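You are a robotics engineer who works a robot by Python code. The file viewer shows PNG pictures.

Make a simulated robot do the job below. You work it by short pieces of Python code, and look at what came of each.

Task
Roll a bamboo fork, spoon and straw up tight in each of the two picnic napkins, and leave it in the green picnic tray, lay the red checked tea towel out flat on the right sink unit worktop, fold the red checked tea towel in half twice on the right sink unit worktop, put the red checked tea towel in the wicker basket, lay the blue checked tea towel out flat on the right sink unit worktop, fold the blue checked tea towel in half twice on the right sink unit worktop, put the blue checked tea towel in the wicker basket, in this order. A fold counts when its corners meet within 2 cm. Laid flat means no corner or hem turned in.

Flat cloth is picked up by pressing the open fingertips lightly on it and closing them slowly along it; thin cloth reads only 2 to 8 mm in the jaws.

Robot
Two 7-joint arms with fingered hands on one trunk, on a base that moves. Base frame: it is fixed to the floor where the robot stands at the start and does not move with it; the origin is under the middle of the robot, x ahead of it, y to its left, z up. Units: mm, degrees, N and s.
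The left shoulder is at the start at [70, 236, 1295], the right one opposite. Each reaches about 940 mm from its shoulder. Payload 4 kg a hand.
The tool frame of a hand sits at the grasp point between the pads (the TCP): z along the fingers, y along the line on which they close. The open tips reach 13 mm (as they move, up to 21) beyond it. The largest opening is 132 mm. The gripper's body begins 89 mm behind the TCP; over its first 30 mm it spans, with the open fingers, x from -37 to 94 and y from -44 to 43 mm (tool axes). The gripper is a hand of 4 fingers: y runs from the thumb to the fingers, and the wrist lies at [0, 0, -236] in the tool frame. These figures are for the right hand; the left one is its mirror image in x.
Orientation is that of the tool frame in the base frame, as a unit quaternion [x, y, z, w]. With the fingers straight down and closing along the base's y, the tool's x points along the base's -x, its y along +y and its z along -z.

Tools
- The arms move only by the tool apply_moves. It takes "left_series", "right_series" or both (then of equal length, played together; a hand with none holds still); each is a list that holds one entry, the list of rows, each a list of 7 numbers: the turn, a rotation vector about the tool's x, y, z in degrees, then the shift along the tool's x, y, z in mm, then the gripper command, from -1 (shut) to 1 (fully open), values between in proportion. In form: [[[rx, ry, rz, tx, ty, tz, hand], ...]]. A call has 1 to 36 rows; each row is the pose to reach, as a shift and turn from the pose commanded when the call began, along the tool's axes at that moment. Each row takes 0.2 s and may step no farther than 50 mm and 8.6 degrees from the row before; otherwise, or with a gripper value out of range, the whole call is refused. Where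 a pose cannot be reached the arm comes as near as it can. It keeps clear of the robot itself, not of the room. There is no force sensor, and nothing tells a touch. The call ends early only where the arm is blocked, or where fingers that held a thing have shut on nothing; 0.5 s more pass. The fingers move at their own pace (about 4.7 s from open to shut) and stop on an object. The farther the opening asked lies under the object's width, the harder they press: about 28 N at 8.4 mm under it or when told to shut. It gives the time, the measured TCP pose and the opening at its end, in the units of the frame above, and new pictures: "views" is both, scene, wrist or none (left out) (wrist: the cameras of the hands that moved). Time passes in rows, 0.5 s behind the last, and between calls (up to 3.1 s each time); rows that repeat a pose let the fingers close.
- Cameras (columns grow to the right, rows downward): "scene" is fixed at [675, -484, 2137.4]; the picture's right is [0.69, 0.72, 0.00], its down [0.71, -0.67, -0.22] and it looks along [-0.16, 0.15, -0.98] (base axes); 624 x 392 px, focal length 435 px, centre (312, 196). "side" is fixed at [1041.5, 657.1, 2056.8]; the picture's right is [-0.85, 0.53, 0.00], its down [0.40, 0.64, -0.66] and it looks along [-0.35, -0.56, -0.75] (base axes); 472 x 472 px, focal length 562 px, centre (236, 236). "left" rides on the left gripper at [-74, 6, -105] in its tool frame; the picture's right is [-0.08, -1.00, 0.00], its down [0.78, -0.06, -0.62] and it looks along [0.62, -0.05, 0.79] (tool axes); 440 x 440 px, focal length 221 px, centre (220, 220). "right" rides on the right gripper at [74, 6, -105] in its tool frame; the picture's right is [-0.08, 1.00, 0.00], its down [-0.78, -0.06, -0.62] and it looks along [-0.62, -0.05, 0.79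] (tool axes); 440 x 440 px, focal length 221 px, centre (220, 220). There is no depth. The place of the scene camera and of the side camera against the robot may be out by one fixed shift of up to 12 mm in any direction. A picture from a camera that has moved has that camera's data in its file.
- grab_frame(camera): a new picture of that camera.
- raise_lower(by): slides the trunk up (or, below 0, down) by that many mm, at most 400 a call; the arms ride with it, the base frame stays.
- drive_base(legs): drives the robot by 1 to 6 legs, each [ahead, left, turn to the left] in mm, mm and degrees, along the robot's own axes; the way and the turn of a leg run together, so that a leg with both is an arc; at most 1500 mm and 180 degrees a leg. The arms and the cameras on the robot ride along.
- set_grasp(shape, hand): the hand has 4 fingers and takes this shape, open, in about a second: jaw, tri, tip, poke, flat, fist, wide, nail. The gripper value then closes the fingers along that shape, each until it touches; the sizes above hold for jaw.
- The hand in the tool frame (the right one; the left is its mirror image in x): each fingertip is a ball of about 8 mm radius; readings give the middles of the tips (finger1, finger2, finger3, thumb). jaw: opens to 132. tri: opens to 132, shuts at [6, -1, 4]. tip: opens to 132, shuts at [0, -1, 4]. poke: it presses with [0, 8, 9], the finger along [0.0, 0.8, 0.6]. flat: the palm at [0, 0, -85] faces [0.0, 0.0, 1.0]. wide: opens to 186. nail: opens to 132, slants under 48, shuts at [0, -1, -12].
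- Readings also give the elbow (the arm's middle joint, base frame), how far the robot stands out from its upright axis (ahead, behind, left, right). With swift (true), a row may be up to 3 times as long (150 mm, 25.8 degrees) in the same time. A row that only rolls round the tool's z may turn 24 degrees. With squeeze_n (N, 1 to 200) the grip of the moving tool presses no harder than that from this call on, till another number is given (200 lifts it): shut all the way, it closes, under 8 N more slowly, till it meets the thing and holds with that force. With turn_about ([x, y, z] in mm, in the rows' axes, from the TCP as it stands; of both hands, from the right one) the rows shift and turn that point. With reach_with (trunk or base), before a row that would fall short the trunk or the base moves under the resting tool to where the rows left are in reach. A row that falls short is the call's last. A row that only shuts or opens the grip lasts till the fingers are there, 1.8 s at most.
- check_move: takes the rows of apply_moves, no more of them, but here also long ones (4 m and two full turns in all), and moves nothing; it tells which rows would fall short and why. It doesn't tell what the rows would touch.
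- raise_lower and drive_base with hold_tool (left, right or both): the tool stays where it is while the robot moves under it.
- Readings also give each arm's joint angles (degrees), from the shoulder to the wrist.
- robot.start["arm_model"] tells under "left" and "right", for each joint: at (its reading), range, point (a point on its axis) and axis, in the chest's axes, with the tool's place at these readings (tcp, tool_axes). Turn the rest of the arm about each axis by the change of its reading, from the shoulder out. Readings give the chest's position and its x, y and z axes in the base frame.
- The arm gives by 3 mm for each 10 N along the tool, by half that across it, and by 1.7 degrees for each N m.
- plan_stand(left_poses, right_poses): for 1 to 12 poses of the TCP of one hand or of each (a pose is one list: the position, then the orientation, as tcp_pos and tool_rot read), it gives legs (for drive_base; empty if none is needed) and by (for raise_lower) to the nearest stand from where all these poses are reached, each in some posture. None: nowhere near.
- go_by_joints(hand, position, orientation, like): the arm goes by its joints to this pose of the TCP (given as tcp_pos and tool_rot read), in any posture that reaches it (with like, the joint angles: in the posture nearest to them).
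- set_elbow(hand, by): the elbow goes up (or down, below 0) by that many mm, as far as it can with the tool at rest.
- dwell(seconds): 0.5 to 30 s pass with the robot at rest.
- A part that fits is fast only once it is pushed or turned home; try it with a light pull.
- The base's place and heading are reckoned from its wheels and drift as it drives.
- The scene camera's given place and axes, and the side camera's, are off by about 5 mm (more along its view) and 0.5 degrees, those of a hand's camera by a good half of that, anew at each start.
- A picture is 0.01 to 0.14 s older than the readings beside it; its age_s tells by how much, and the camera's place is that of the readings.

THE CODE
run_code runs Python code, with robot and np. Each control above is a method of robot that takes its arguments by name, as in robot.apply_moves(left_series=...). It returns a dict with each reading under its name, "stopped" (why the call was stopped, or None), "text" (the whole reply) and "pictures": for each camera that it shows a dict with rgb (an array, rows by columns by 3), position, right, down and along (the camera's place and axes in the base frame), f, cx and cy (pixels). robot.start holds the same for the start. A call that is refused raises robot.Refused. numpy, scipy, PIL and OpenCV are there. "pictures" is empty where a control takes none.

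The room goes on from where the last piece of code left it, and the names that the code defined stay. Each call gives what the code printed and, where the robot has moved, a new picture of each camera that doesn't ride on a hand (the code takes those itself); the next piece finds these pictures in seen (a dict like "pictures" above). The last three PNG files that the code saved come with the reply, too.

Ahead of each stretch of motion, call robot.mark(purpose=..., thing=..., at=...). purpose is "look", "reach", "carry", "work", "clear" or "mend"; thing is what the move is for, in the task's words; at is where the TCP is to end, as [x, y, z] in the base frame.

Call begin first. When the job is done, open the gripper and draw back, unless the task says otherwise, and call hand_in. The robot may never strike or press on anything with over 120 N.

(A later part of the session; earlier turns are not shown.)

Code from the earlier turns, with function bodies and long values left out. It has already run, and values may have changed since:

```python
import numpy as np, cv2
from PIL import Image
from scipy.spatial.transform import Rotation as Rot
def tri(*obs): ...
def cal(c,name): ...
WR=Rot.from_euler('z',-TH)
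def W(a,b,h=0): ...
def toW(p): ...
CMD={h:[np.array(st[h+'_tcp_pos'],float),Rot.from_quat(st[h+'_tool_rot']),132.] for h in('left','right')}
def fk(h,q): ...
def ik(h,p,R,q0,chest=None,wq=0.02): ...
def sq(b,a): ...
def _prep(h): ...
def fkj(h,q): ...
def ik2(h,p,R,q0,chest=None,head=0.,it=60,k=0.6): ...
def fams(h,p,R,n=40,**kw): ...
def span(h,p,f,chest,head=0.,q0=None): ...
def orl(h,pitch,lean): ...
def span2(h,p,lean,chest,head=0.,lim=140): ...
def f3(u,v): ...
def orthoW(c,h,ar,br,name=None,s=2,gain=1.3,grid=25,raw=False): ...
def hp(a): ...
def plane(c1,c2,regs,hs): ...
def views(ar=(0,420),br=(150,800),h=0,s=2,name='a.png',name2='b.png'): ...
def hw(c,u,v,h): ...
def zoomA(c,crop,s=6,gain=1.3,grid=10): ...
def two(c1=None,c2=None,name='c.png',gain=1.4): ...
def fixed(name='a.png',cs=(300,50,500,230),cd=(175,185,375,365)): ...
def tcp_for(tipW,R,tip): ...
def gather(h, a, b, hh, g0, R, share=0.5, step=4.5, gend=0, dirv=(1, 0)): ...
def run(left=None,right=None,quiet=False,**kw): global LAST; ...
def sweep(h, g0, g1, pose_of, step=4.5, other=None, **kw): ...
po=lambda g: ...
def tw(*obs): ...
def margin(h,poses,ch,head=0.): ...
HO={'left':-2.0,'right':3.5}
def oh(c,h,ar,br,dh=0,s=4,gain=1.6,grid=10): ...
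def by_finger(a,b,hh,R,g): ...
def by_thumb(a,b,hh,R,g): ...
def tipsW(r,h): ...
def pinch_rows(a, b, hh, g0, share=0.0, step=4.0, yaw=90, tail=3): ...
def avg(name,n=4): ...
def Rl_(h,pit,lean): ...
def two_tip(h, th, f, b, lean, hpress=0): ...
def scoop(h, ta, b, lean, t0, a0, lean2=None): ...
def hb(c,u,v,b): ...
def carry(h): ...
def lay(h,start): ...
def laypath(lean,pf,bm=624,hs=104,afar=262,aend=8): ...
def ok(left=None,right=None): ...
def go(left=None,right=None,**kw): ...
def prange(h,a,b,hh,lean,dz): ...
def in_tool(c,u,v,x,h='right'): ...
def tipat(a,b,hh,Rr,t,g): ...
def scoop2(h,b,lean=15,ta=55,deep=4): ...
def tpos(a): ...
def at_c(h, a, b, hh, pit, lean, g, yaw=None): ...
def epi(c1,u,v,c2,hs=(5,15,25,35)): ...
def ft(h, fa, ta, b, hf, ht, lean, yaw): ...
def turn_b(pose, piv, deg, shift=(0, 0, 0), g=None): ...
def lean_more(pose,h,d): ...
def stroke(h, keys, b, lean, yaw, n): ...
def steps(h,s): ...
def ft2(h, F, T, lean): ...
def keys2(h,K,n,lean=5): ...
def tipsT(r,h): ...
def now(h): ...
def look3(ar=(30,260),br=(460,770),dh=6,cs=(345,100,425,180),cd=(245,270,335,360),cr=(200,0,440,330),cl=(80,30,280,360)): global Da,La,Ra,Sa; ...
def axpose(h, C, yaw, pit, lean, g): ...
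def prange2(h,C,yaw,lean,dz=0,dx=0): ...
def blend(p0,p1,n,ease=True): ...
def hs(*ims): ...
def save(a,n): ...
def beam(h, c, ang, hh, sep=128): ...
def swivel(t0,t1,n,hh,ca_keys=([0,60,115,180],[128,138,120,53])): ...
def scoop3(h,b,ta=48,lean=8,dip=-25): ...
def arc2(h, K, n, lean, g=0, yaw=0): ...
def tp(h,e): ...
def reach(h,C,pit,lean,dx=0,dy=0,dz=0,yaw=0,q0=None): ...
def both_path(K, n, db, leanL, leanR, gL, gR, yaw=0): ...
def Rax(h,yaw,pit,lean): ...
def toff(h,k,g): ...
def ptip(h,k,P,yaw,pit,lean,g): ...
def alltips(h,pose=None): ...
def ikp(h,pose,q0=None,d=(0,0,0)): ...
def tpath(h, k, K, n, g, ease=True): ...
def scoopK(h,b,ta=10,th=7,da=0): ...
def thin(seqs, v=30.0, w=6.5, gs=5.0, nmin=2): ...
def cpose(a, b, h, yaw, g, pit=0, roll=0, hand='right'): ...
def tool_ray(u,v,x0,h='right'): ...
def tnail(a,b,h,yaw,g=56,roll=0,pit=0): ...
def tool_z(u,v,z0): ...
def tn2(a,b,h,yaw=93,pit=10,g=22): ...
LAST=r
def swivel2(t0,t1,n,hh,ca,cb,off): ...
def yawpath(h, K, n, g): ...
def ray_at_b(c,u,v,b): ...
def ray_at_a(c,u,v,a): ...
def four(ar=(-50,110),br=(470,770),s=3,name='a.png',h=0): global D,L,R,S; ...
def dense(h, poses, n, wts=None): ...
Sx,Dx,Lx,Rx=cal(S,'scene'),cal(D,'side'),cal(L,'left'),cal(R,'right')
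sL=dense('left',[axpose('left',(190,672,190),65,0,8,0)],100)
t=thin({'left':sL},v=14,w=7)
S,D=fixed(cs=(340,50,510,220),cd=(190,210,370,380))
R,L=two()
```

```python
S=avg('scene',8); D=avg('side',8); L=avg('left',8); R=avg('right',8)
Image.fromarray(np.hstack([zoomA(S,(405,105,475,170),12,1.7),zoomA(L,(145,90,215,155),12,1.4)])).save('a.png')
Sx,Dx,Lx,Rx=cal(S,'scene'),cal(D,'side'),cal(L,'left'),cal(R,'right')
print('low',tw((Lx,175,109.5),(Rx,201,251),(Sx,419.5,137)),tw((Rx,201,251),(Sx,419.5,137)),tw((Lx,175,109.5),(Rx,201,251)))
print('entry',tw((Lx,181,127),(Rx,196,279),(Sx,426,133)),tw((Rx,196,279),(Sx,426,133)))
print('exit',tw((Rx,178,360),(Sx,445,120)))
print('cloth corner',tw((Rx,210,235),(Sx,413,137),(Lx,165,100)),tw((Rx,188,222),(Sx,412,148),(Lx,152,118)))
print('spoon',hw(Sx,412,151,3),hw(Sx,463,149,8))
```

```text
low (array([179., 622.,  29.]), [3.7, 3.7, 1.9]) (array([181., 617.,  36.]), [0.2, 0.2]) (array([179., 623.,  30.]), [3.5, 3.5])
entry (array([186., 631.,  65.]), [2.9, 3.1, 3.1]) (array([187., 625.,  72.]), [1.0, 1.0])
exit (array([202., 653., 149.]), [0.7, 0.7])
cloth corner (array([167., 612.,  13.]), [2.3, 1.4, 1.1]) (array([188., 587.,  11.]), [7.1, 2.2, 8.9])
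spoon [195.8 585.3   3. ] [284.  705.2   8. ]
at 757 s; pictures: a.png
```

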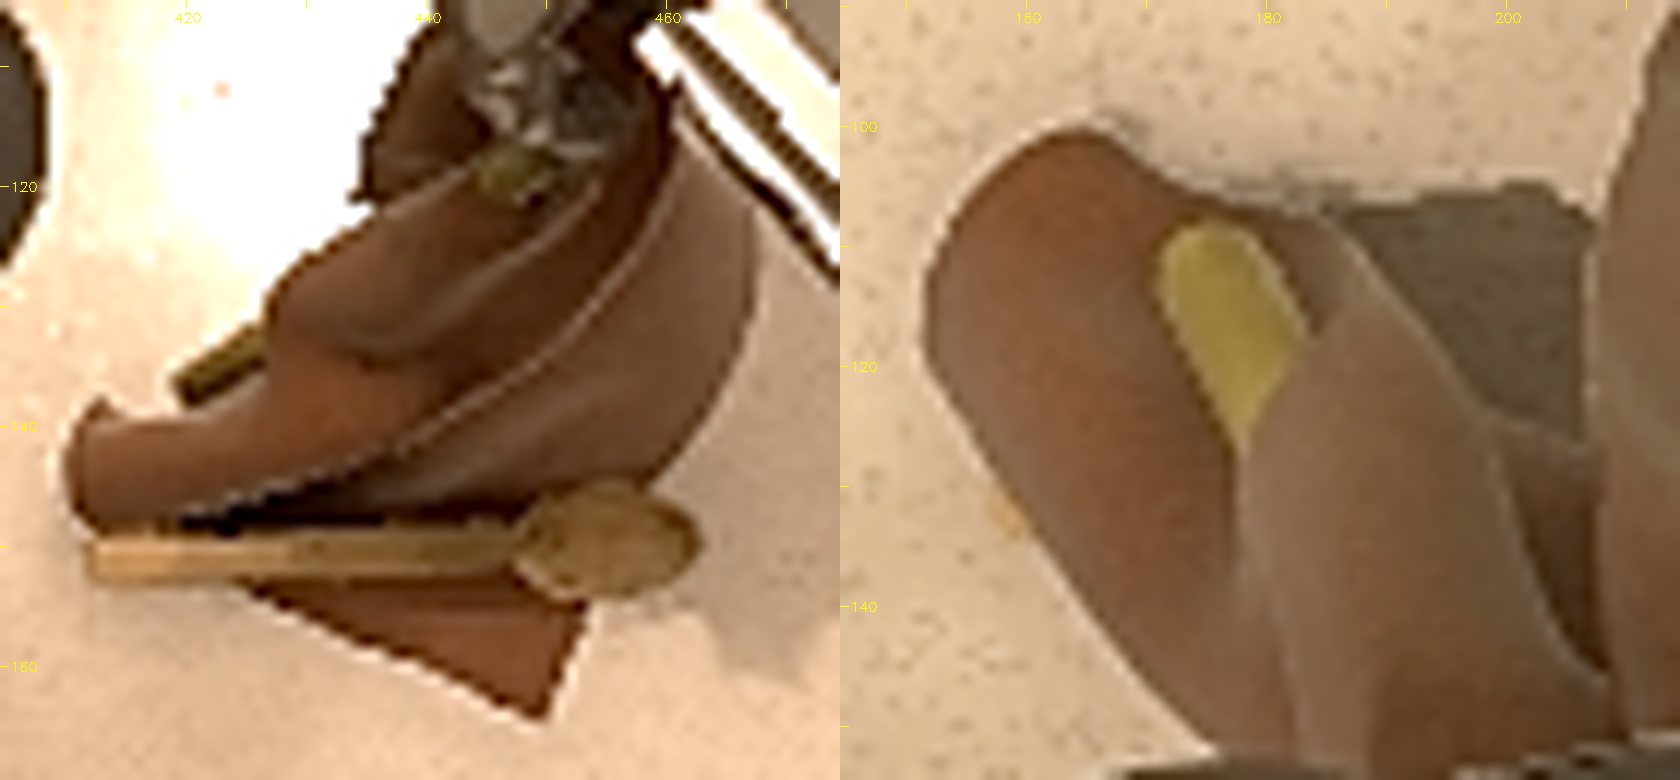

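```python
def Rzx(z,x):
    z=np.array(z,float); z/=np.linalg.norm(z); x=np.array(x,float); x-=z*(x@z); x/=np.linalg.norm(x)
    return WR*Rot.from_matrix(np.c_[x,np.cross(z,x),z])
def pz(h,C,z,x,g):
    Rr=Rzx(z,x); return (W(C[0],C[1],C[2]+HO[h])-Rr.apply([0,-1,4.5]),Rr,float(g))
u=np.array([0.175,0.28,0.94])
for az in(0,10,20,35):
  for tilt in(25,35,45):
    z=[np.cos(np.radians(tilt))*np.cos(np.radians(az)),np.cos(np.radians(tilt))*np.sin(np.radians(az)),-np.sin(np.radians(tilt))]
    print(az,tilt,ikp('right',pz('right',(183,620,48),z,u,30)),ikp('right',pz('right',(183,620,48),z,u,30),q0=[60,40,-60,110,-20,-40,-60]))
```

```text
0 25 (10.6, 0, array([ 102.,  -23., -135.,   99.,  -84.,  -45.,  -54.])) (0.0, 14, array([  54.,   11.,  -82.,  103.,  -60., -101., -142.]))
0 35 (0.0, 4, array([ 103.,  -15., -127.,  101.,  -80.,  -41.,  -67.])) (0.0, 4, array([ 103.,  -15., -127.,  101.,  -80.,  -41.,  -67.]))
0 45 (0.0, 10, array([ 104.,   -8., -121.,  101.,  -74.,  -33.,  -82.])) (0.0, 10, array([ 104.,   -8., -121.,  101.,  -74.,  -33.,  -82.]))
10 25 (0.0, 0, array([  99.,  -15., -133.,  105.,  -84.,  -59.,  -60.])) (0.0, 23, array([  68.,   14.,  -96.,  108.,  -61.,  -89., -129.]))
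10 35 (0.0, 9, array([  98.,   -3., -121.,  107.,  -75.,  -54.,  -83.])) (0.0, 9, array([  98.,   -3., -121.,  107.,  -75.,  -54.,  -83.]))
10 45 (0.0, 14, array([  99.,    2., -116.,  106.,  -70.,  -42.,  -96.])) (0.0, 14, array([  99.,    2., -116.,  106.,  -70.,  -42.,  -96.]))
20 25 (0.0, 21, array([  93.,    9., -126.,  113.,  -43.,  -74., -116.])) (0.0, 22, array([  93.,    9., -125.,  113.,  -42.,  -75., -118.]))
20 35 (0.0, 29, array([  87.,   16., -110.,  112.,  -55.,  -64., -122.])) (0.0, 29, array([  85.,   16., -109.,  112.,  -55.,  -65., -124.]))
20 45 (0.0, 22, array([  92.,   14., -109.,  109.,  -62.,  -48., -117.])) (0.0, 21, array([  91.,   14., -107.,  109.,  -63.,  -49., -118.]))
35 25 (0.0, 0, array([ 101.,   14., -147.,  116.,   23.,  -60., -165.])) (0.0, 0, array([ 101.,   14., -147.,  116.,   23.,  -60., -165.]))
35 35 (0.0, 19, array([  98.,   22., -128.,  117.,  -14.,  -52., -150.])) (0.0, 19, array([  98.,   22., -128.,  117.,  -14.,  -52., -150.]))
35 45 (0.0, 30, array([  94.,   23., -114.,  113.,  -39.,  -42., -142.])) (0.0, 30, array([  93.,   23., -113.,  113.,  -39.,  -42., -142.]))
at 757 s; pictures: none, as the robot has not moved
```

```python
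def zdir(az,tilt): return np.array([np.cos(np.radians(tilt))*np.cos(np.radians(az)),np.cos(np.radians(tilt))*np.sin(np.radians(az)),-np.sin(np.radians(tilt))])
zz=zdir(12,32); Cs=np.array([182.5,619.5,46])
pre=pz('right',Cs-zz*26,zz,u,34)
mid=pz('right',(120,565,85),zdir(-5,62),(0.8,-0.6,0.5),34)
sR=dense('right',[mid,pre],200)
t=thin({'right':sR},v=25,w=7.5); print(len(t['right']))
robot.mark(purpose='mend',thing='bamboo straw',at=list(map(float,pre[0])))
r=go(**t)
S,D=fixed(cs=(340,50,510,220),cd=(190,210,370,380)); R,L=two()
```

```text
17
right W [157.1 614.4  66.3] err [-0.4  1.2  0.4] rot err [-0.2  0.  -0.2] gap 34.1 jaw
   tips [[22.9, 24.8, 5.3], [0.1, 25.1, 5.2], [-23.2, 25.0, 4.4], [0.0, -26.8, 3.2]] tip h [87.7 69.1 50.3 58.8]
   q [109.2, -15.6, -131.9, 113.4, -75.0, -49.3, -62.5] elbow [386.9, -120.1, 1381.0]
t 761.3 chest [5.3, 0.7, 1292.9] stopped None
at 762 s; pictures: scene, side, a.png, c.png
```

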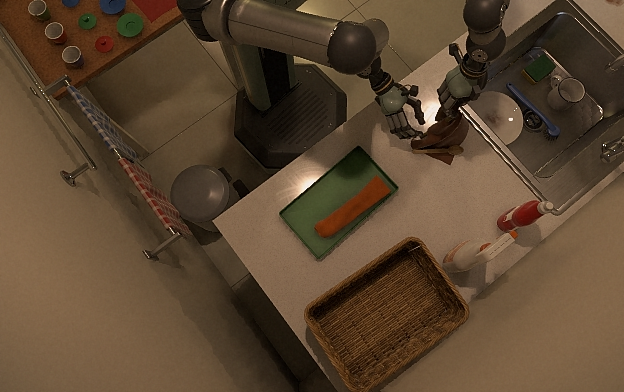

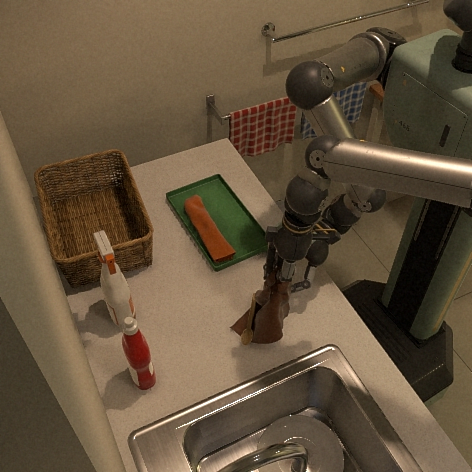

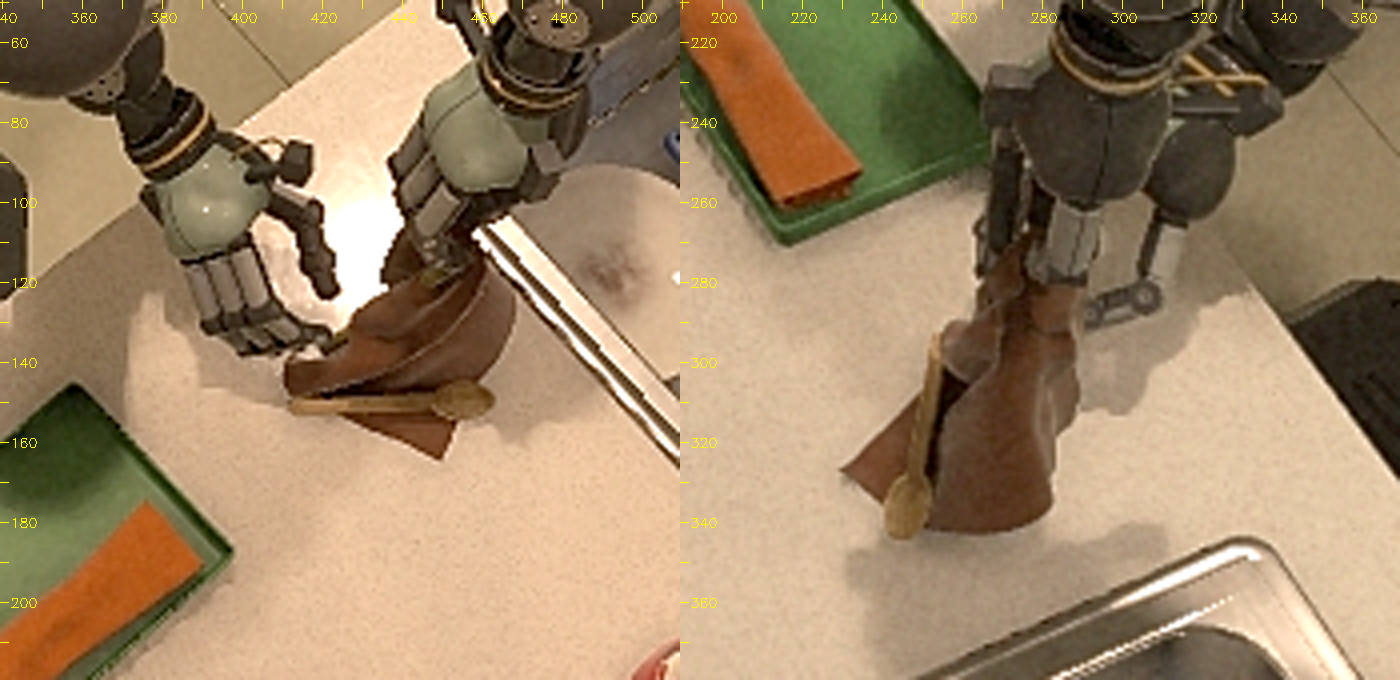

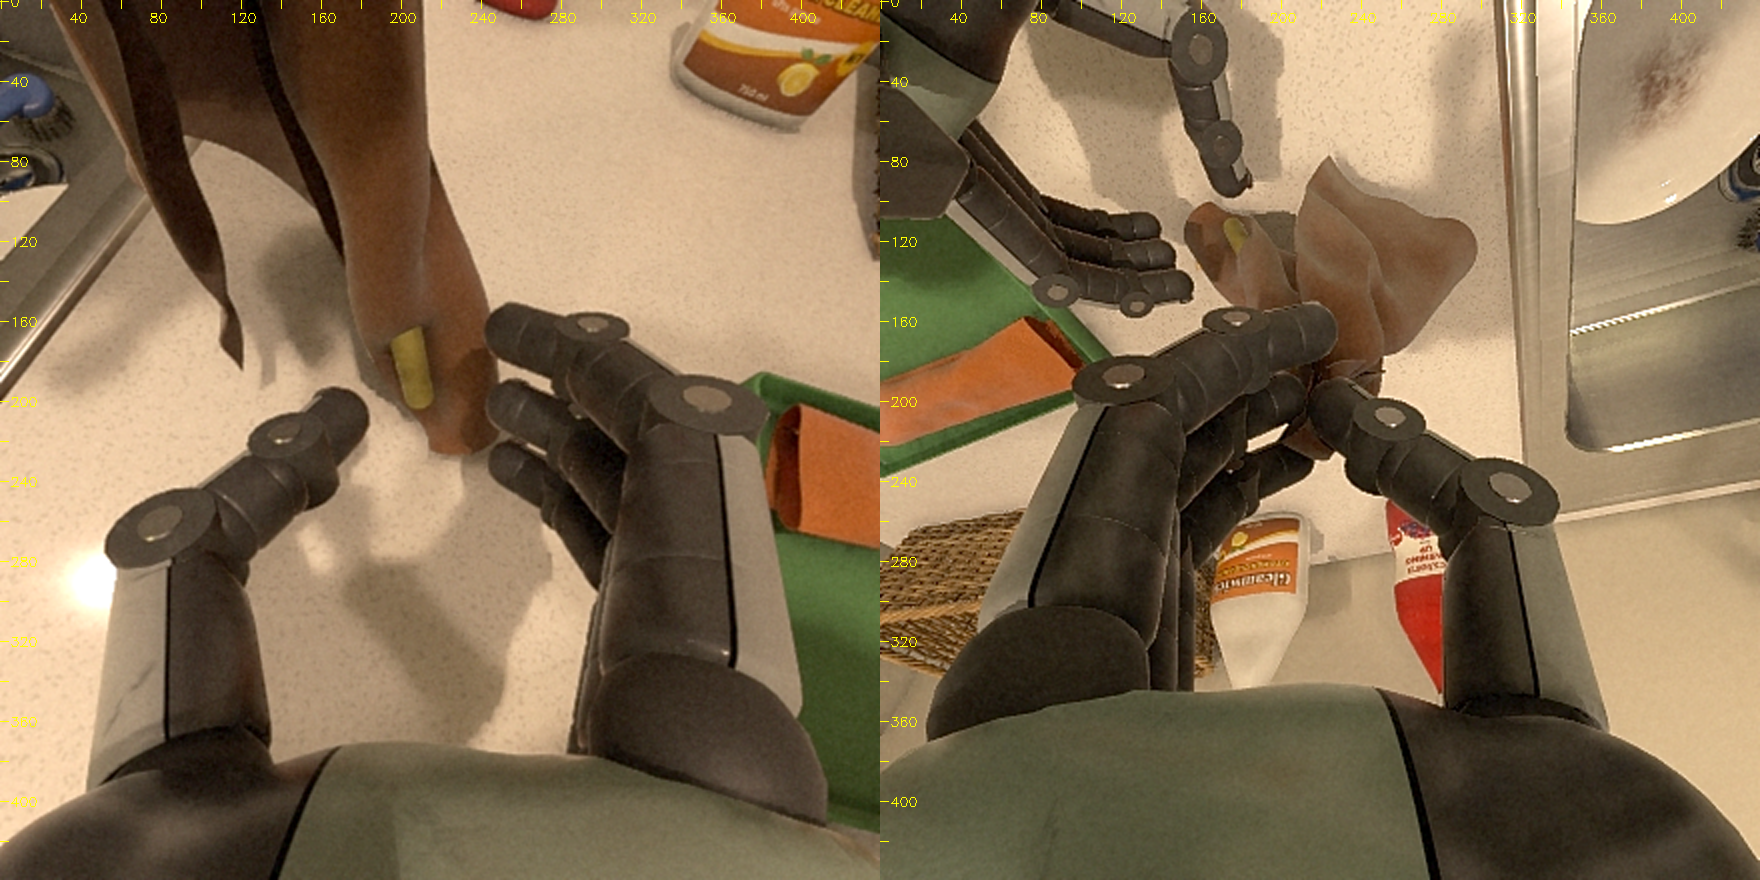

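```python
R2=avg('right',6); Image.fromarray(zoomA(R2,(170,140,260,235),9,1.9)).save('b.png'); R2x=cal(R2,'right')
def twf(*o):
    p,e=tri(*o); return toW(p).round(1),e
lo=twf((Rx,201,251),(R2x,209,199)); en=twf((Rx,196,278),(R2x,203,166)); print(lo,en)
print(twf((Rx,201,251),(R2x,209,199),(Sx,419.5,137),(Lx,175,109.5)))
Rm=Rot.from_quat(LAST['right_tool_rot']); P=np.array(LAST['right_tcp_pos'])
for q in(lo[0],en[0]): print(Rm.inv().apply(W(*q)-P).round(1))
```

```text
(array([181. , 622.9,  30.1]), [1.4, 1.4]) (array([186. , 632.2,  64.5]), [2.0, 2.0])
(array([179.4, 622.4,  28.8]), [3.5, 0.6, 2.0, 3.9])
[-16.   -7.8  40.4]
[17.8 -7.2 28. ]
at 762 s; pictures: b.png
```

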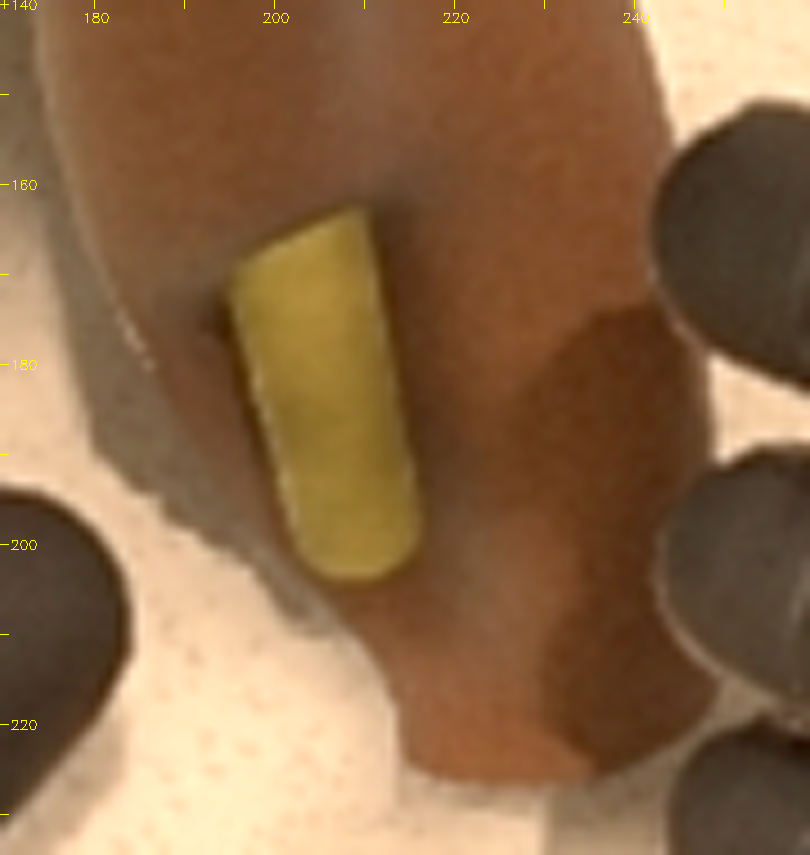

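```python
L2=cal(avg('left',3),'left')
c=twf((R2x,121,184),(L2,224,77)); print(c, Rm.inv().apply(W(*c[0])-P).round(1))
c=twf((R2x,215,223),(Rx,210,235)); print('flap corner',c, Rm.inv().apply(W(*c[0])-P).round(1))
for y in(-76,-50,74,103): print(y,toW(P+Rm.apply([0,y,4])).round(),toW(P+Rm.apply([-23,y,4])).round())
```

```text
(array([165.1, 687. ,  33.3]), [0.9, 0.9]) [  2.2 -71.2  36.7]
flap corner (array([169.1, 612. ,  12.8]), [0.6, 0.6]) [-39.4  -5.4  37.8]
-76 [135. 685.  48.] [125. 677.  29.]
-50 [144. 661.  53.] [134. 653.  34.]
74 [185. 547.  80.] [175. 539.  61.]
103 [194. 520.  86.] [184. 512.  68.]
at 762 s; pictures: none, as the robot has not moved
```

```python
LAST=robot.set_grasp(shape='tip',hand='right'); CMD['right'][2]=132.
p0,R0,_=CMD['right']; tgt=P+Rm.apply([-4.7,-6.6,29.8])-(P-p0)
n=20; s=[]
for i in range(1,n+1):
    g=max(132-5.6*i,21); e=np.clip((i-12)/8,0,1); e=3*e*e-2*e**3; el=min(i/12,1)
    s.append((p0+R0.apply([-4.7*el,-6.6*el,29.8*e]),R0,g))
r=go(right=s,squeeze_n=5)
R,L=two()
```

```text
right W [177.  624.1  45.4] err [-1.   1.2  0.6] rot err [-0.2  0.1 -0. ] gap 22.0 tip
   tips [[23.1, 98.3, -8.8], [-0.8, 16.0, 3.7], [-22.7, 99.3, -11.7], [0.4, -20.6, 3.4]] tip h [90.1 46.2 54.2 39.5]
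   q [101.7, -10.4, -129.5, 107.0, -72.6, -54.5, -74.2] elbow [404.1, -148.8, 1343.1]
t 771.7 chest [5.1, 0.9, 1293.9] stopped None
at 772 s; pictures: scene, side, c.png
```

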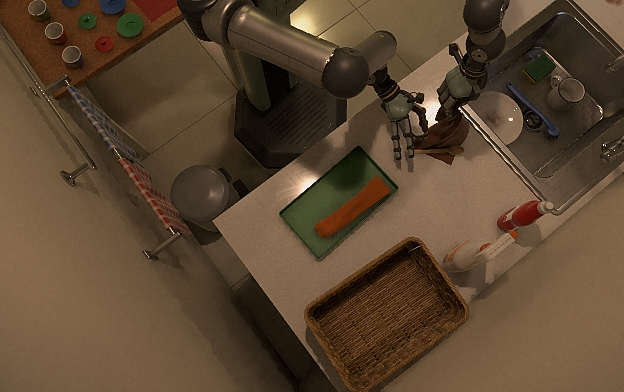

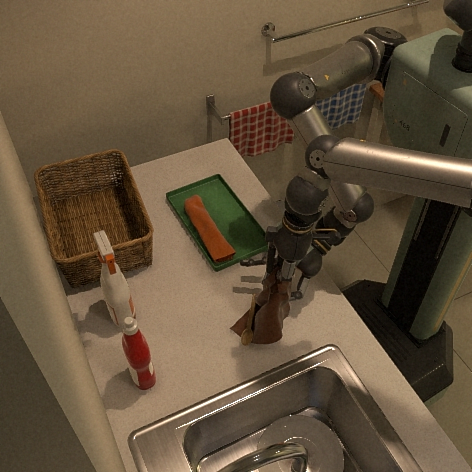

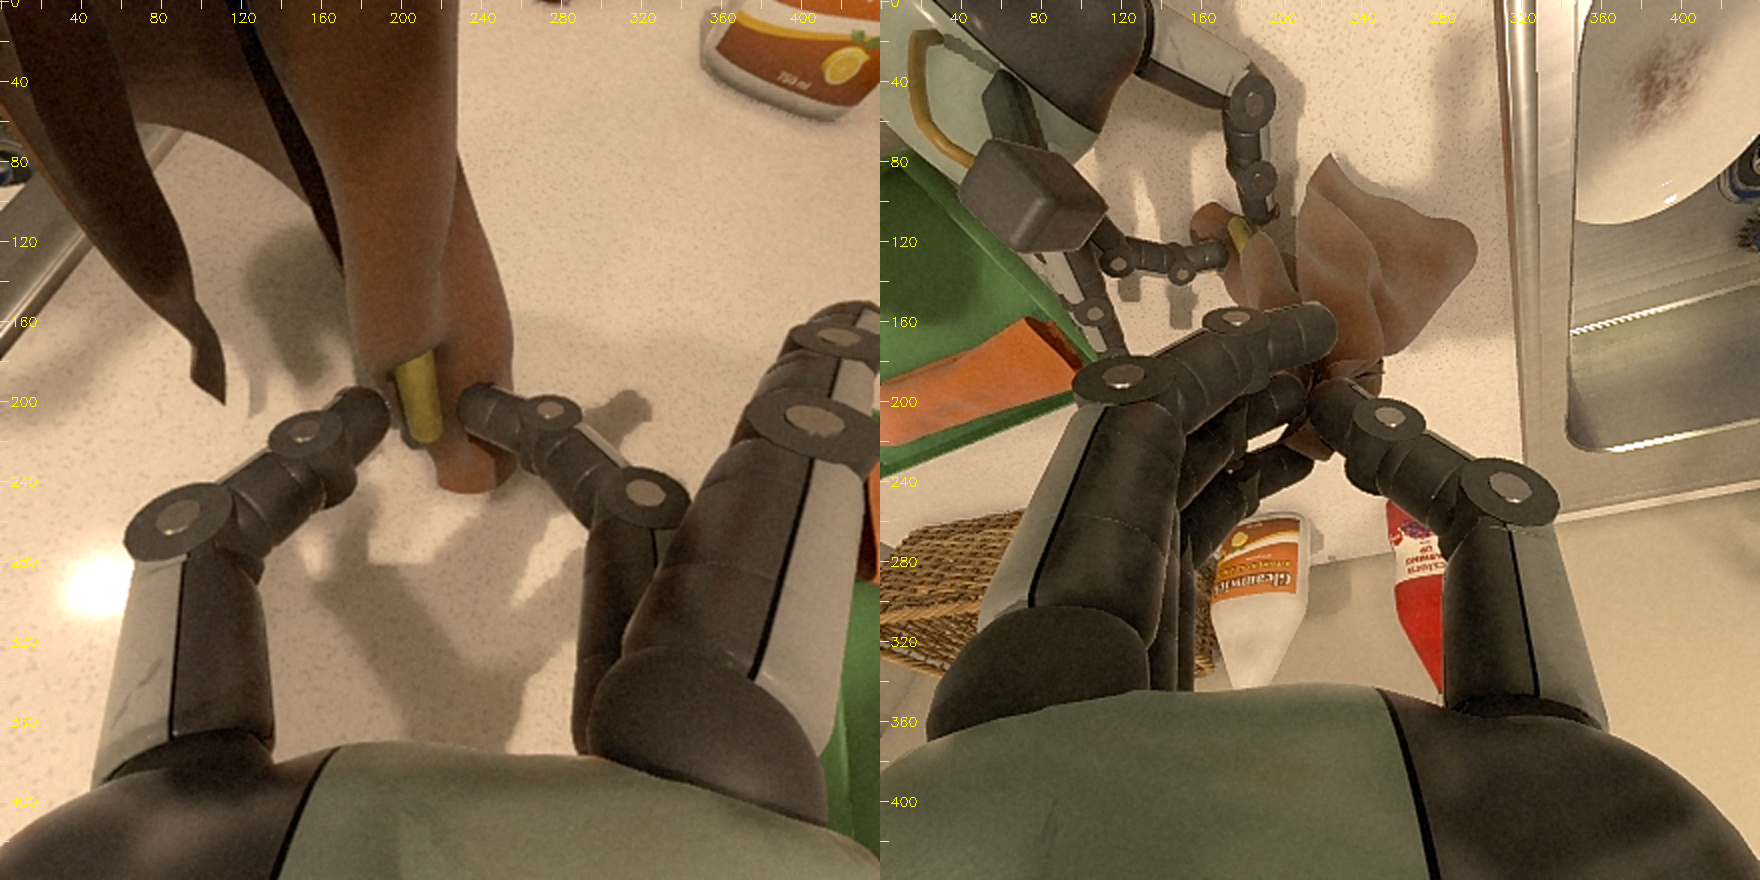

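```python
L2=avg('left',6); R3=avg('right',6)
Image.fromarray(np.hstack([zoomA(L2,(145,85,215,155),12,1.5),zoomA(R3,(175,165,245,235),12,1.9)])).save('b.png')
L2=cal(L2,'left'); R3=cal(R3,'right')
Rm=Rot.from_quat(LAST['right_tool_rot']); P=np.array(LAST['right_tcp_pos'])
for nm,o in(('end',((L2,178,111),(R3,213,215))),('thumb',((L2,190,104),(R3,180,207))),('finger',((L2,166,127),(R3,241,203)))):
    c=twf(*o); print(nm,c,Rm.inv().apply(W(*c[0])-P).round(1))
```

```text
end (array([179.9, 625.4,  26.1]), [1.3, 1.3]) [-14.1  -4.4  12.8]
thumb (array([173.4, 645.3,  39.7]), [0.3, 0.3]) [  1.2 -21.9   3.7]
finger (array([183.2, 612.2,  50.4]), [1.1, 1.1]) [ 2.7 14.   0.5]
at 773 s; pictures: b.png
```

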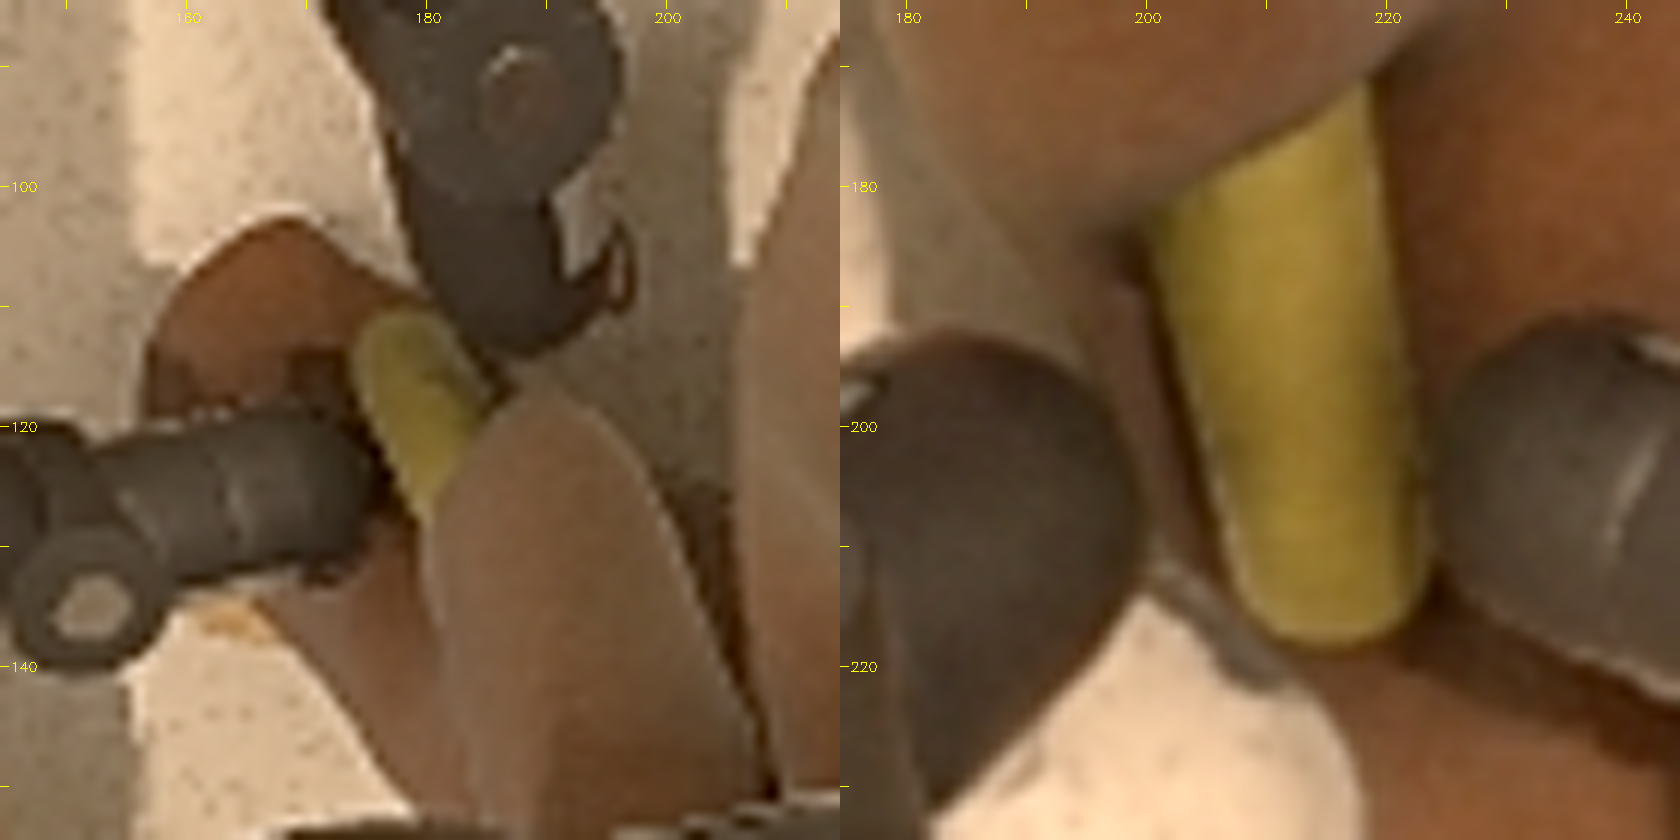

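```python
p0,R0,_=CMD['right']; pq=p0+R0.apply([0,0,1.5])
r=go(right=[(pq,R0,10),(pq,R0,0),(pq,R0,0)],squeeze_n=5)
R,L=two()
```

```text
STOPPED/SHORT: stopped in row 3 (right hand): the held thing left the tool; the commanded pose is now the measured one | stopped in row 3 (right hand): the held thing left the tool; the commanded pose is now the measured one
right W [178.  624.1  44.5] err [0. 0. 0.] rot err [0. 0. 0.] gap 0.0 tip
   tips [[23.2, 101.9, -11.4], [0.3, 4.4, 6.0], [-22.6, 101.8, -11.9], [0.2, -10.4, 2.9]] tip h [91.4 42.5 54.  40.9]
   q [101.7, -10.4, -129.6, 106.8, -72.3, -54.5, -74.4] elbow [404.1, -148.8, 1343.1]
t 774.4 chest [5.1, 0.8, 1293.9] stopped stopped in row 3 (right hand): the held thing left the tool; the commanded pose is now the measured one
at 775 s; pictures: scene, side, c.png
```

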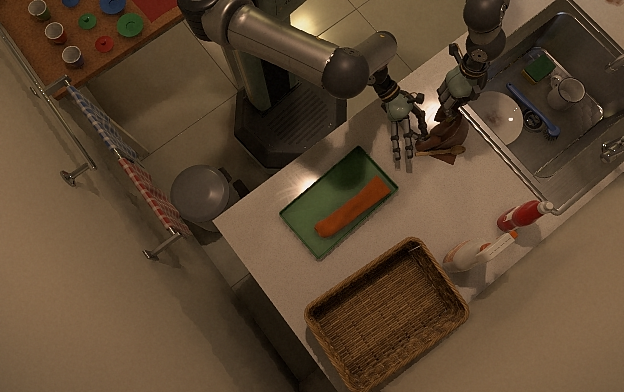

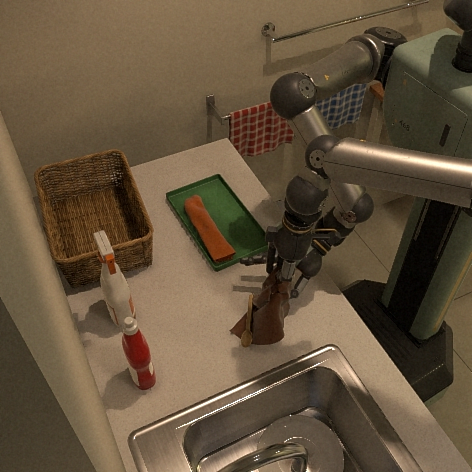

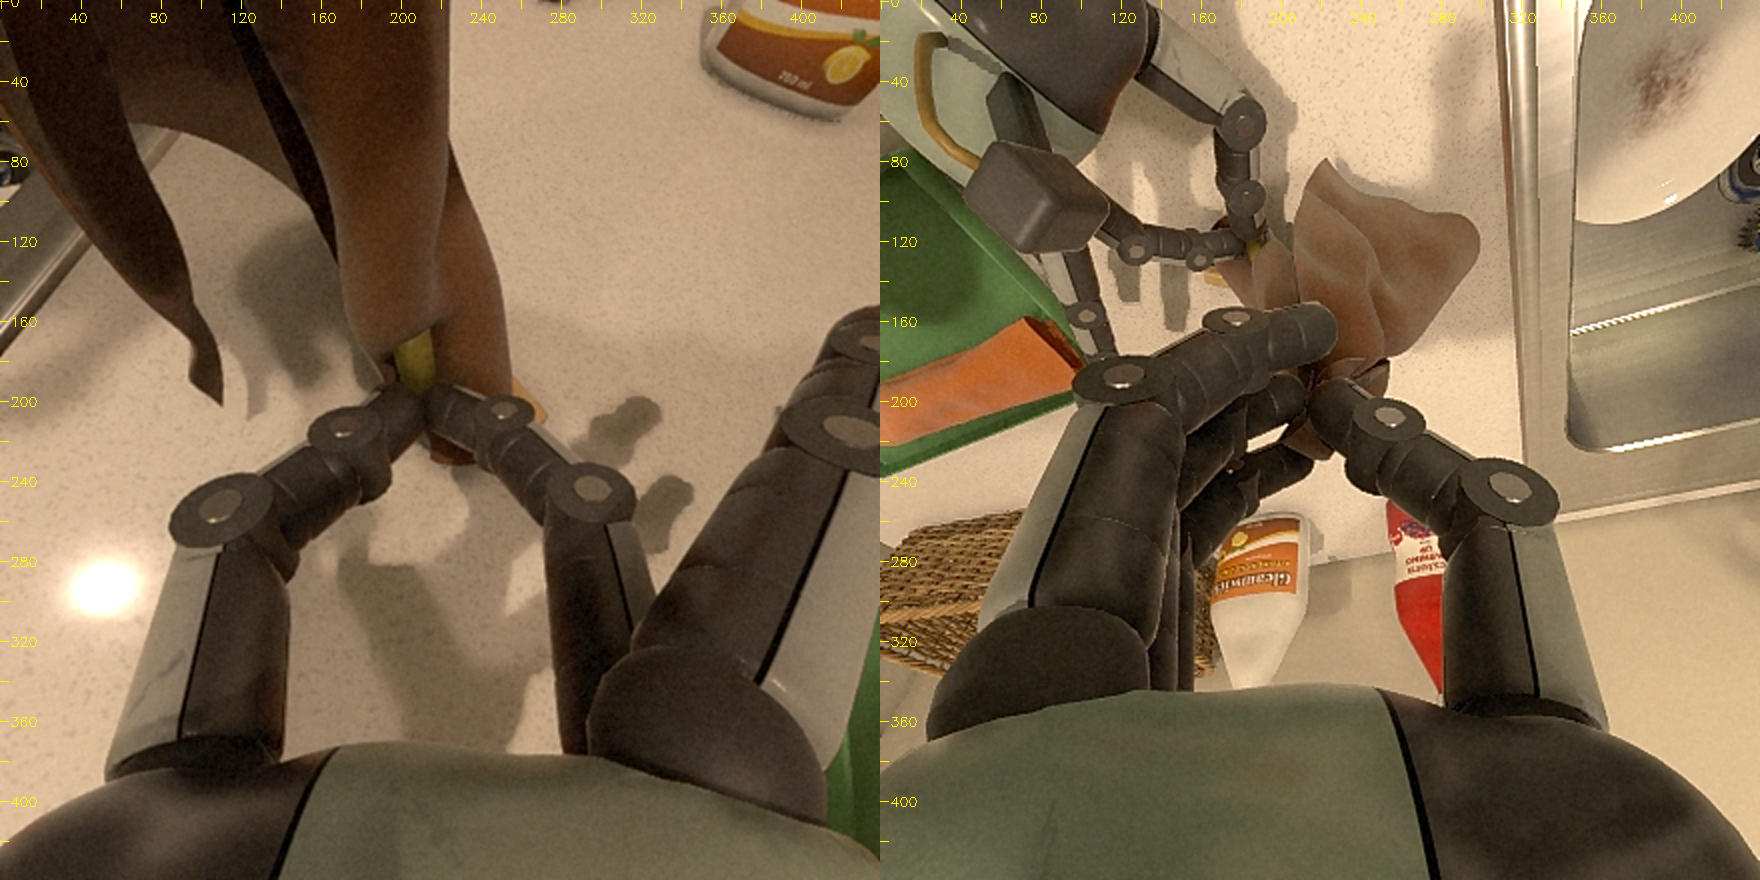

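```python
p0,R0,_=CMD['right']
r=go(right=[(p0,R0,8),(p0,R0,15),(p0+R0.apply([0,-0.5,2]),R0,19),(p0+R0.apply([0,-1,5]),R0,19),(p0+R0.apply([0,-1,7]),R0,19)])
def look2():
    global L2,R3,Rm,P
    L2=avg('left',4); R3=avg('right',4)
    Image.fromarray(np.hstack([zoomA(L2,(150,85,220,155),12,1.5),zoomA(R3,(175,160,245,230),12,1.9)])).save('b.png')
    L2=cal(L2,'left'); R3=cal(R3,'right'); Rm=Rot.from_quat(LAST['right_tool_rot']); P=np.array(LAST['right_tcp_pos'])
look2()
```

```text
right W [184.1 626.2  40.3] err [ 0.6 -0.  -0.3] rot err [0. 0. 0.] gap 20.2 tip
   tips [[22.9, 101.9, -11.0], [0.4, 16.9, 5.0], [-22.7, 102.7, -12.3], [0.1, -20.1, 3.3]] tip h [86.7 41.6 50.1 34.3]
   q [99.0, -8.1, -127.6, 105.1, -71.9, -56.5, -79.0] elbow [409.0, -162.1, 1329.2]
t 777.8 chest [5.4, 0.6, 1294.3] stopped None
at 778 s; pictures: scene, side, b.png
```

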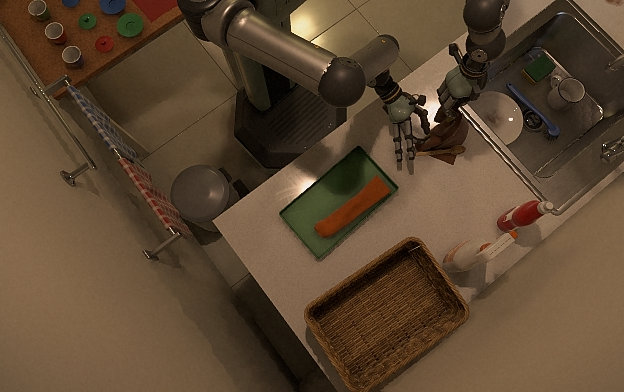

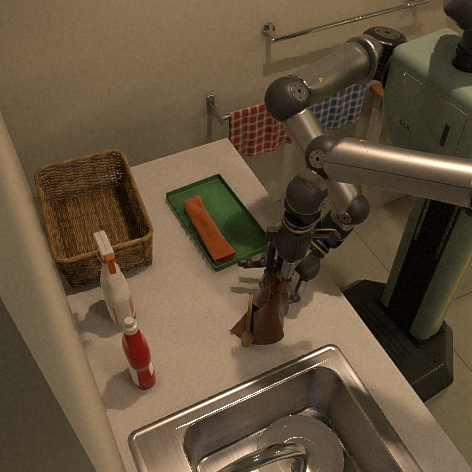

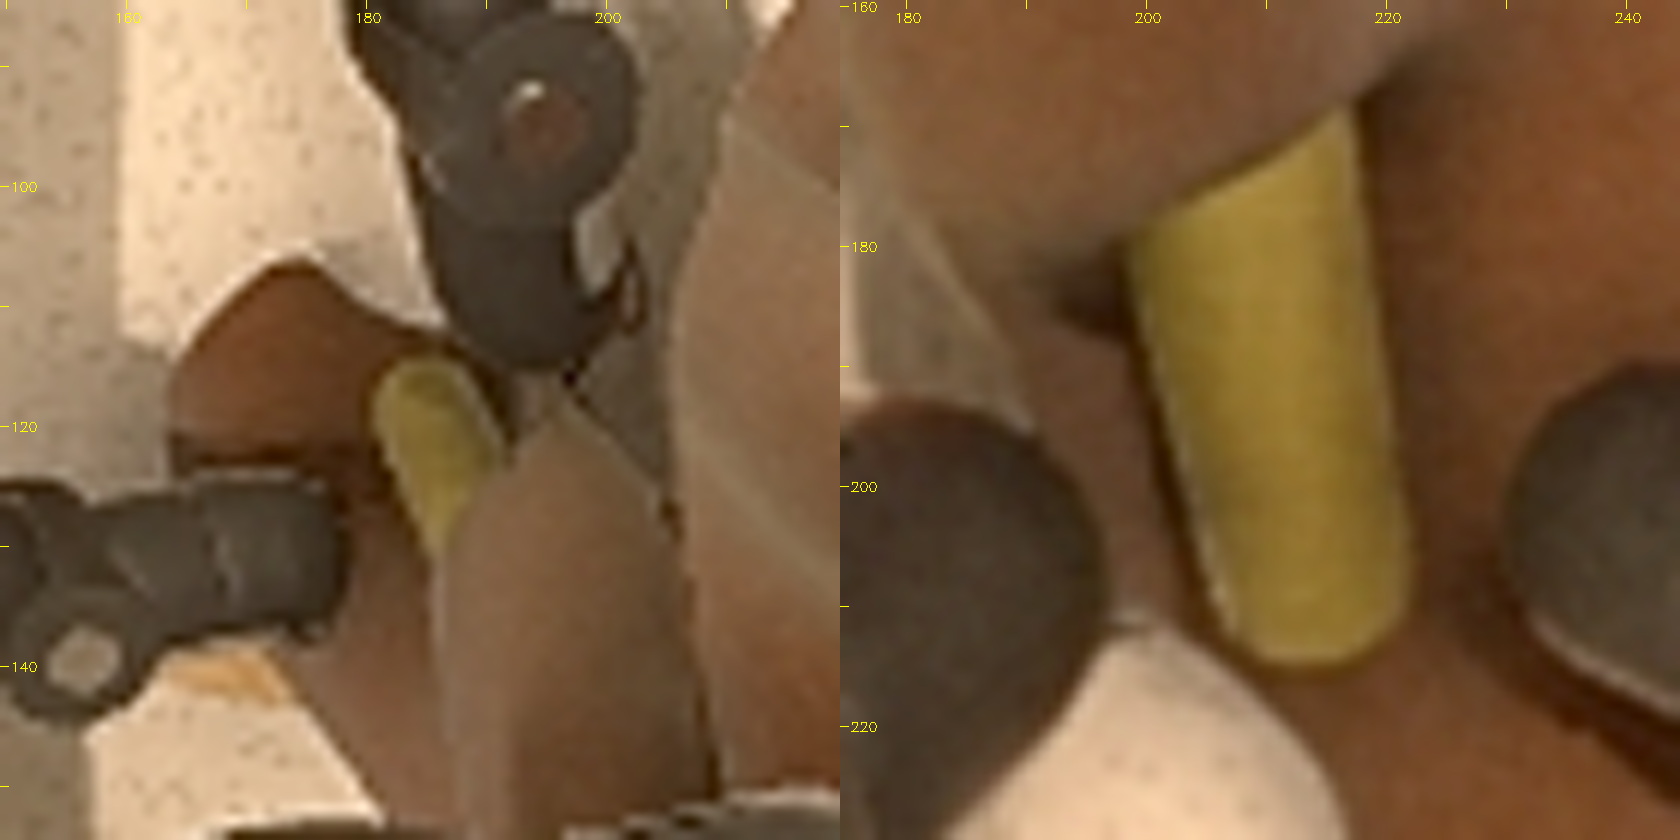

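```python
sL=dense('left',[axpose('left',(186,664,192),112,0,8,0)],100)
t=thin({'left':sL},v=14,w=7)
r=go(**t)
R,L=two(); S,D=fixed(cs=(380,70,490,180),cd=(220,250,330,360))
```

```text
left W [186.  662.5 194.2] err [ 0.2 -0.4 -0.3] rot err [-0.1 -0.1  0. ] gap 2.4 jaw
   tips [[-22.9, 4.7, 3.5], [-0.5, 12.2, 5.9], [23.2, 7.0, 3.4], [0.4, -6.1, 1.8]] tip h [187.6 188.3 194.  192.5]
   q [122.9, 14.7, -117.0, 91.7, -71.4, 23.2, 90.8] elbow [365.9, 296.9, 1468.1]
t 779.7 chest [5.0, 0.2, 1293.4] stopped None
at 780 s; pictures: scene, side, c.png, a.png
```

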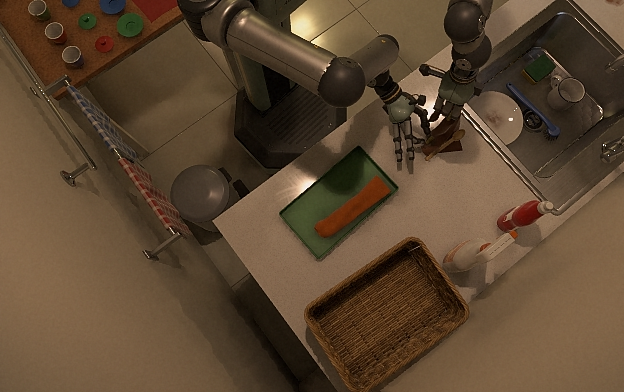

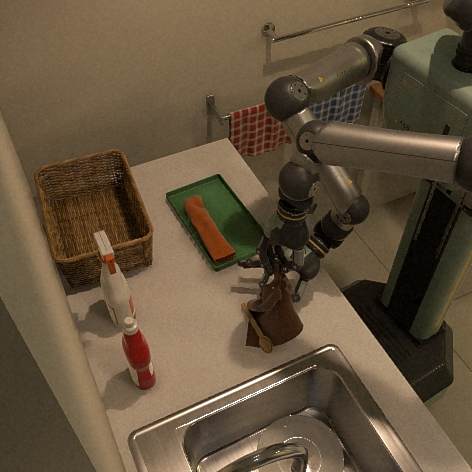

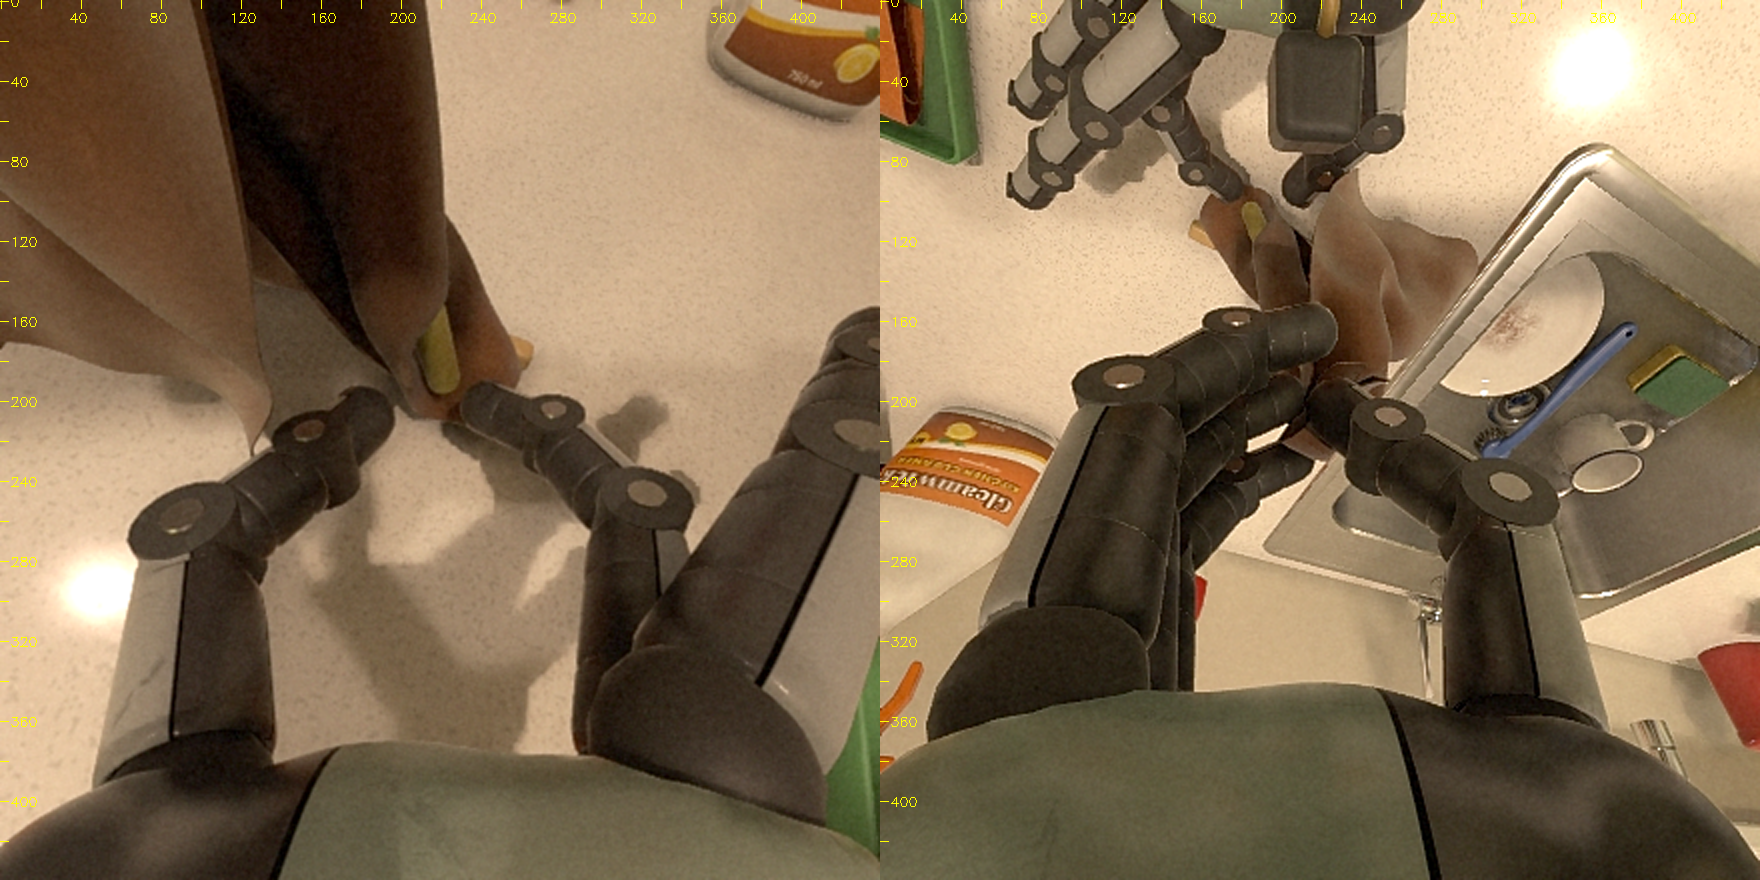

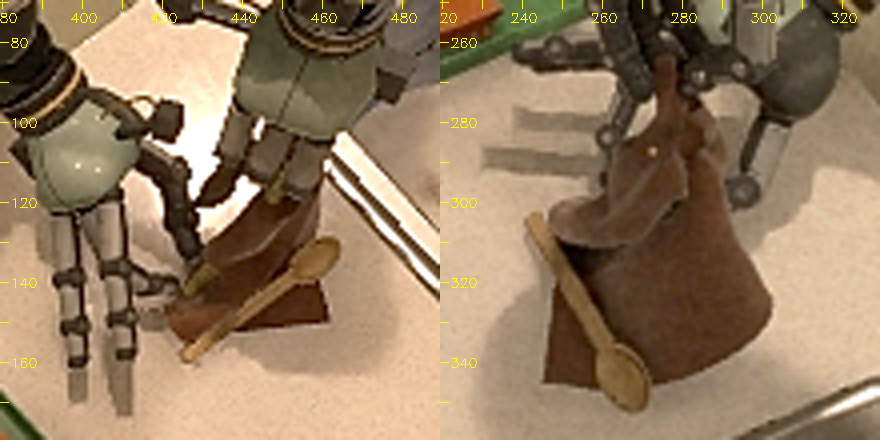

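```python
L2=avg('left',6); R3=avg('right',6)
Image.fromarray(np.hstack([zoomA(L2,(150,70,230,140),11,1.7),zoomA(R3,(180,145,270,215),11,2.2)])).save('b.png')
L2=cal(L2,'left'); R3=cal(R3,'right'); Rm=Rot.from_quat(LAST['right_tool_rot']); P=np.array(LAST['right_tcp_pos'])
for nm,o in(('end',((L2,184.5,104),(R3,221.5,192))),('entry',((L2,188,118),(R3,216,160))),('thumb',((L2,209,93),(R3,183,207))),('finger',((L2,174,92),(R3,242,203)))):
    c=twf(*o); print(nm,c,Rm.inv().apply(W(*c[0])-P).round(1))
```

```text
end (array([201.9, 626.3,  29.9]), [0.3, 0.3]) [-0.4  3.5 20.8]
entry (array([200.2, 633.9,  64. ]), [0.6, 0.6]) [29.6  3.3  2.8]
thumb (array([173.6, 643.5,  52.4]), [0.6, 0.6]) [ 11.6 -16.8 -11.6]
finger (array([189.2, 613. ,  48.5]), [0.5, 0.5]) [ 4.6 15.6 -1.9]
at 780 s; pictures: b.png
```

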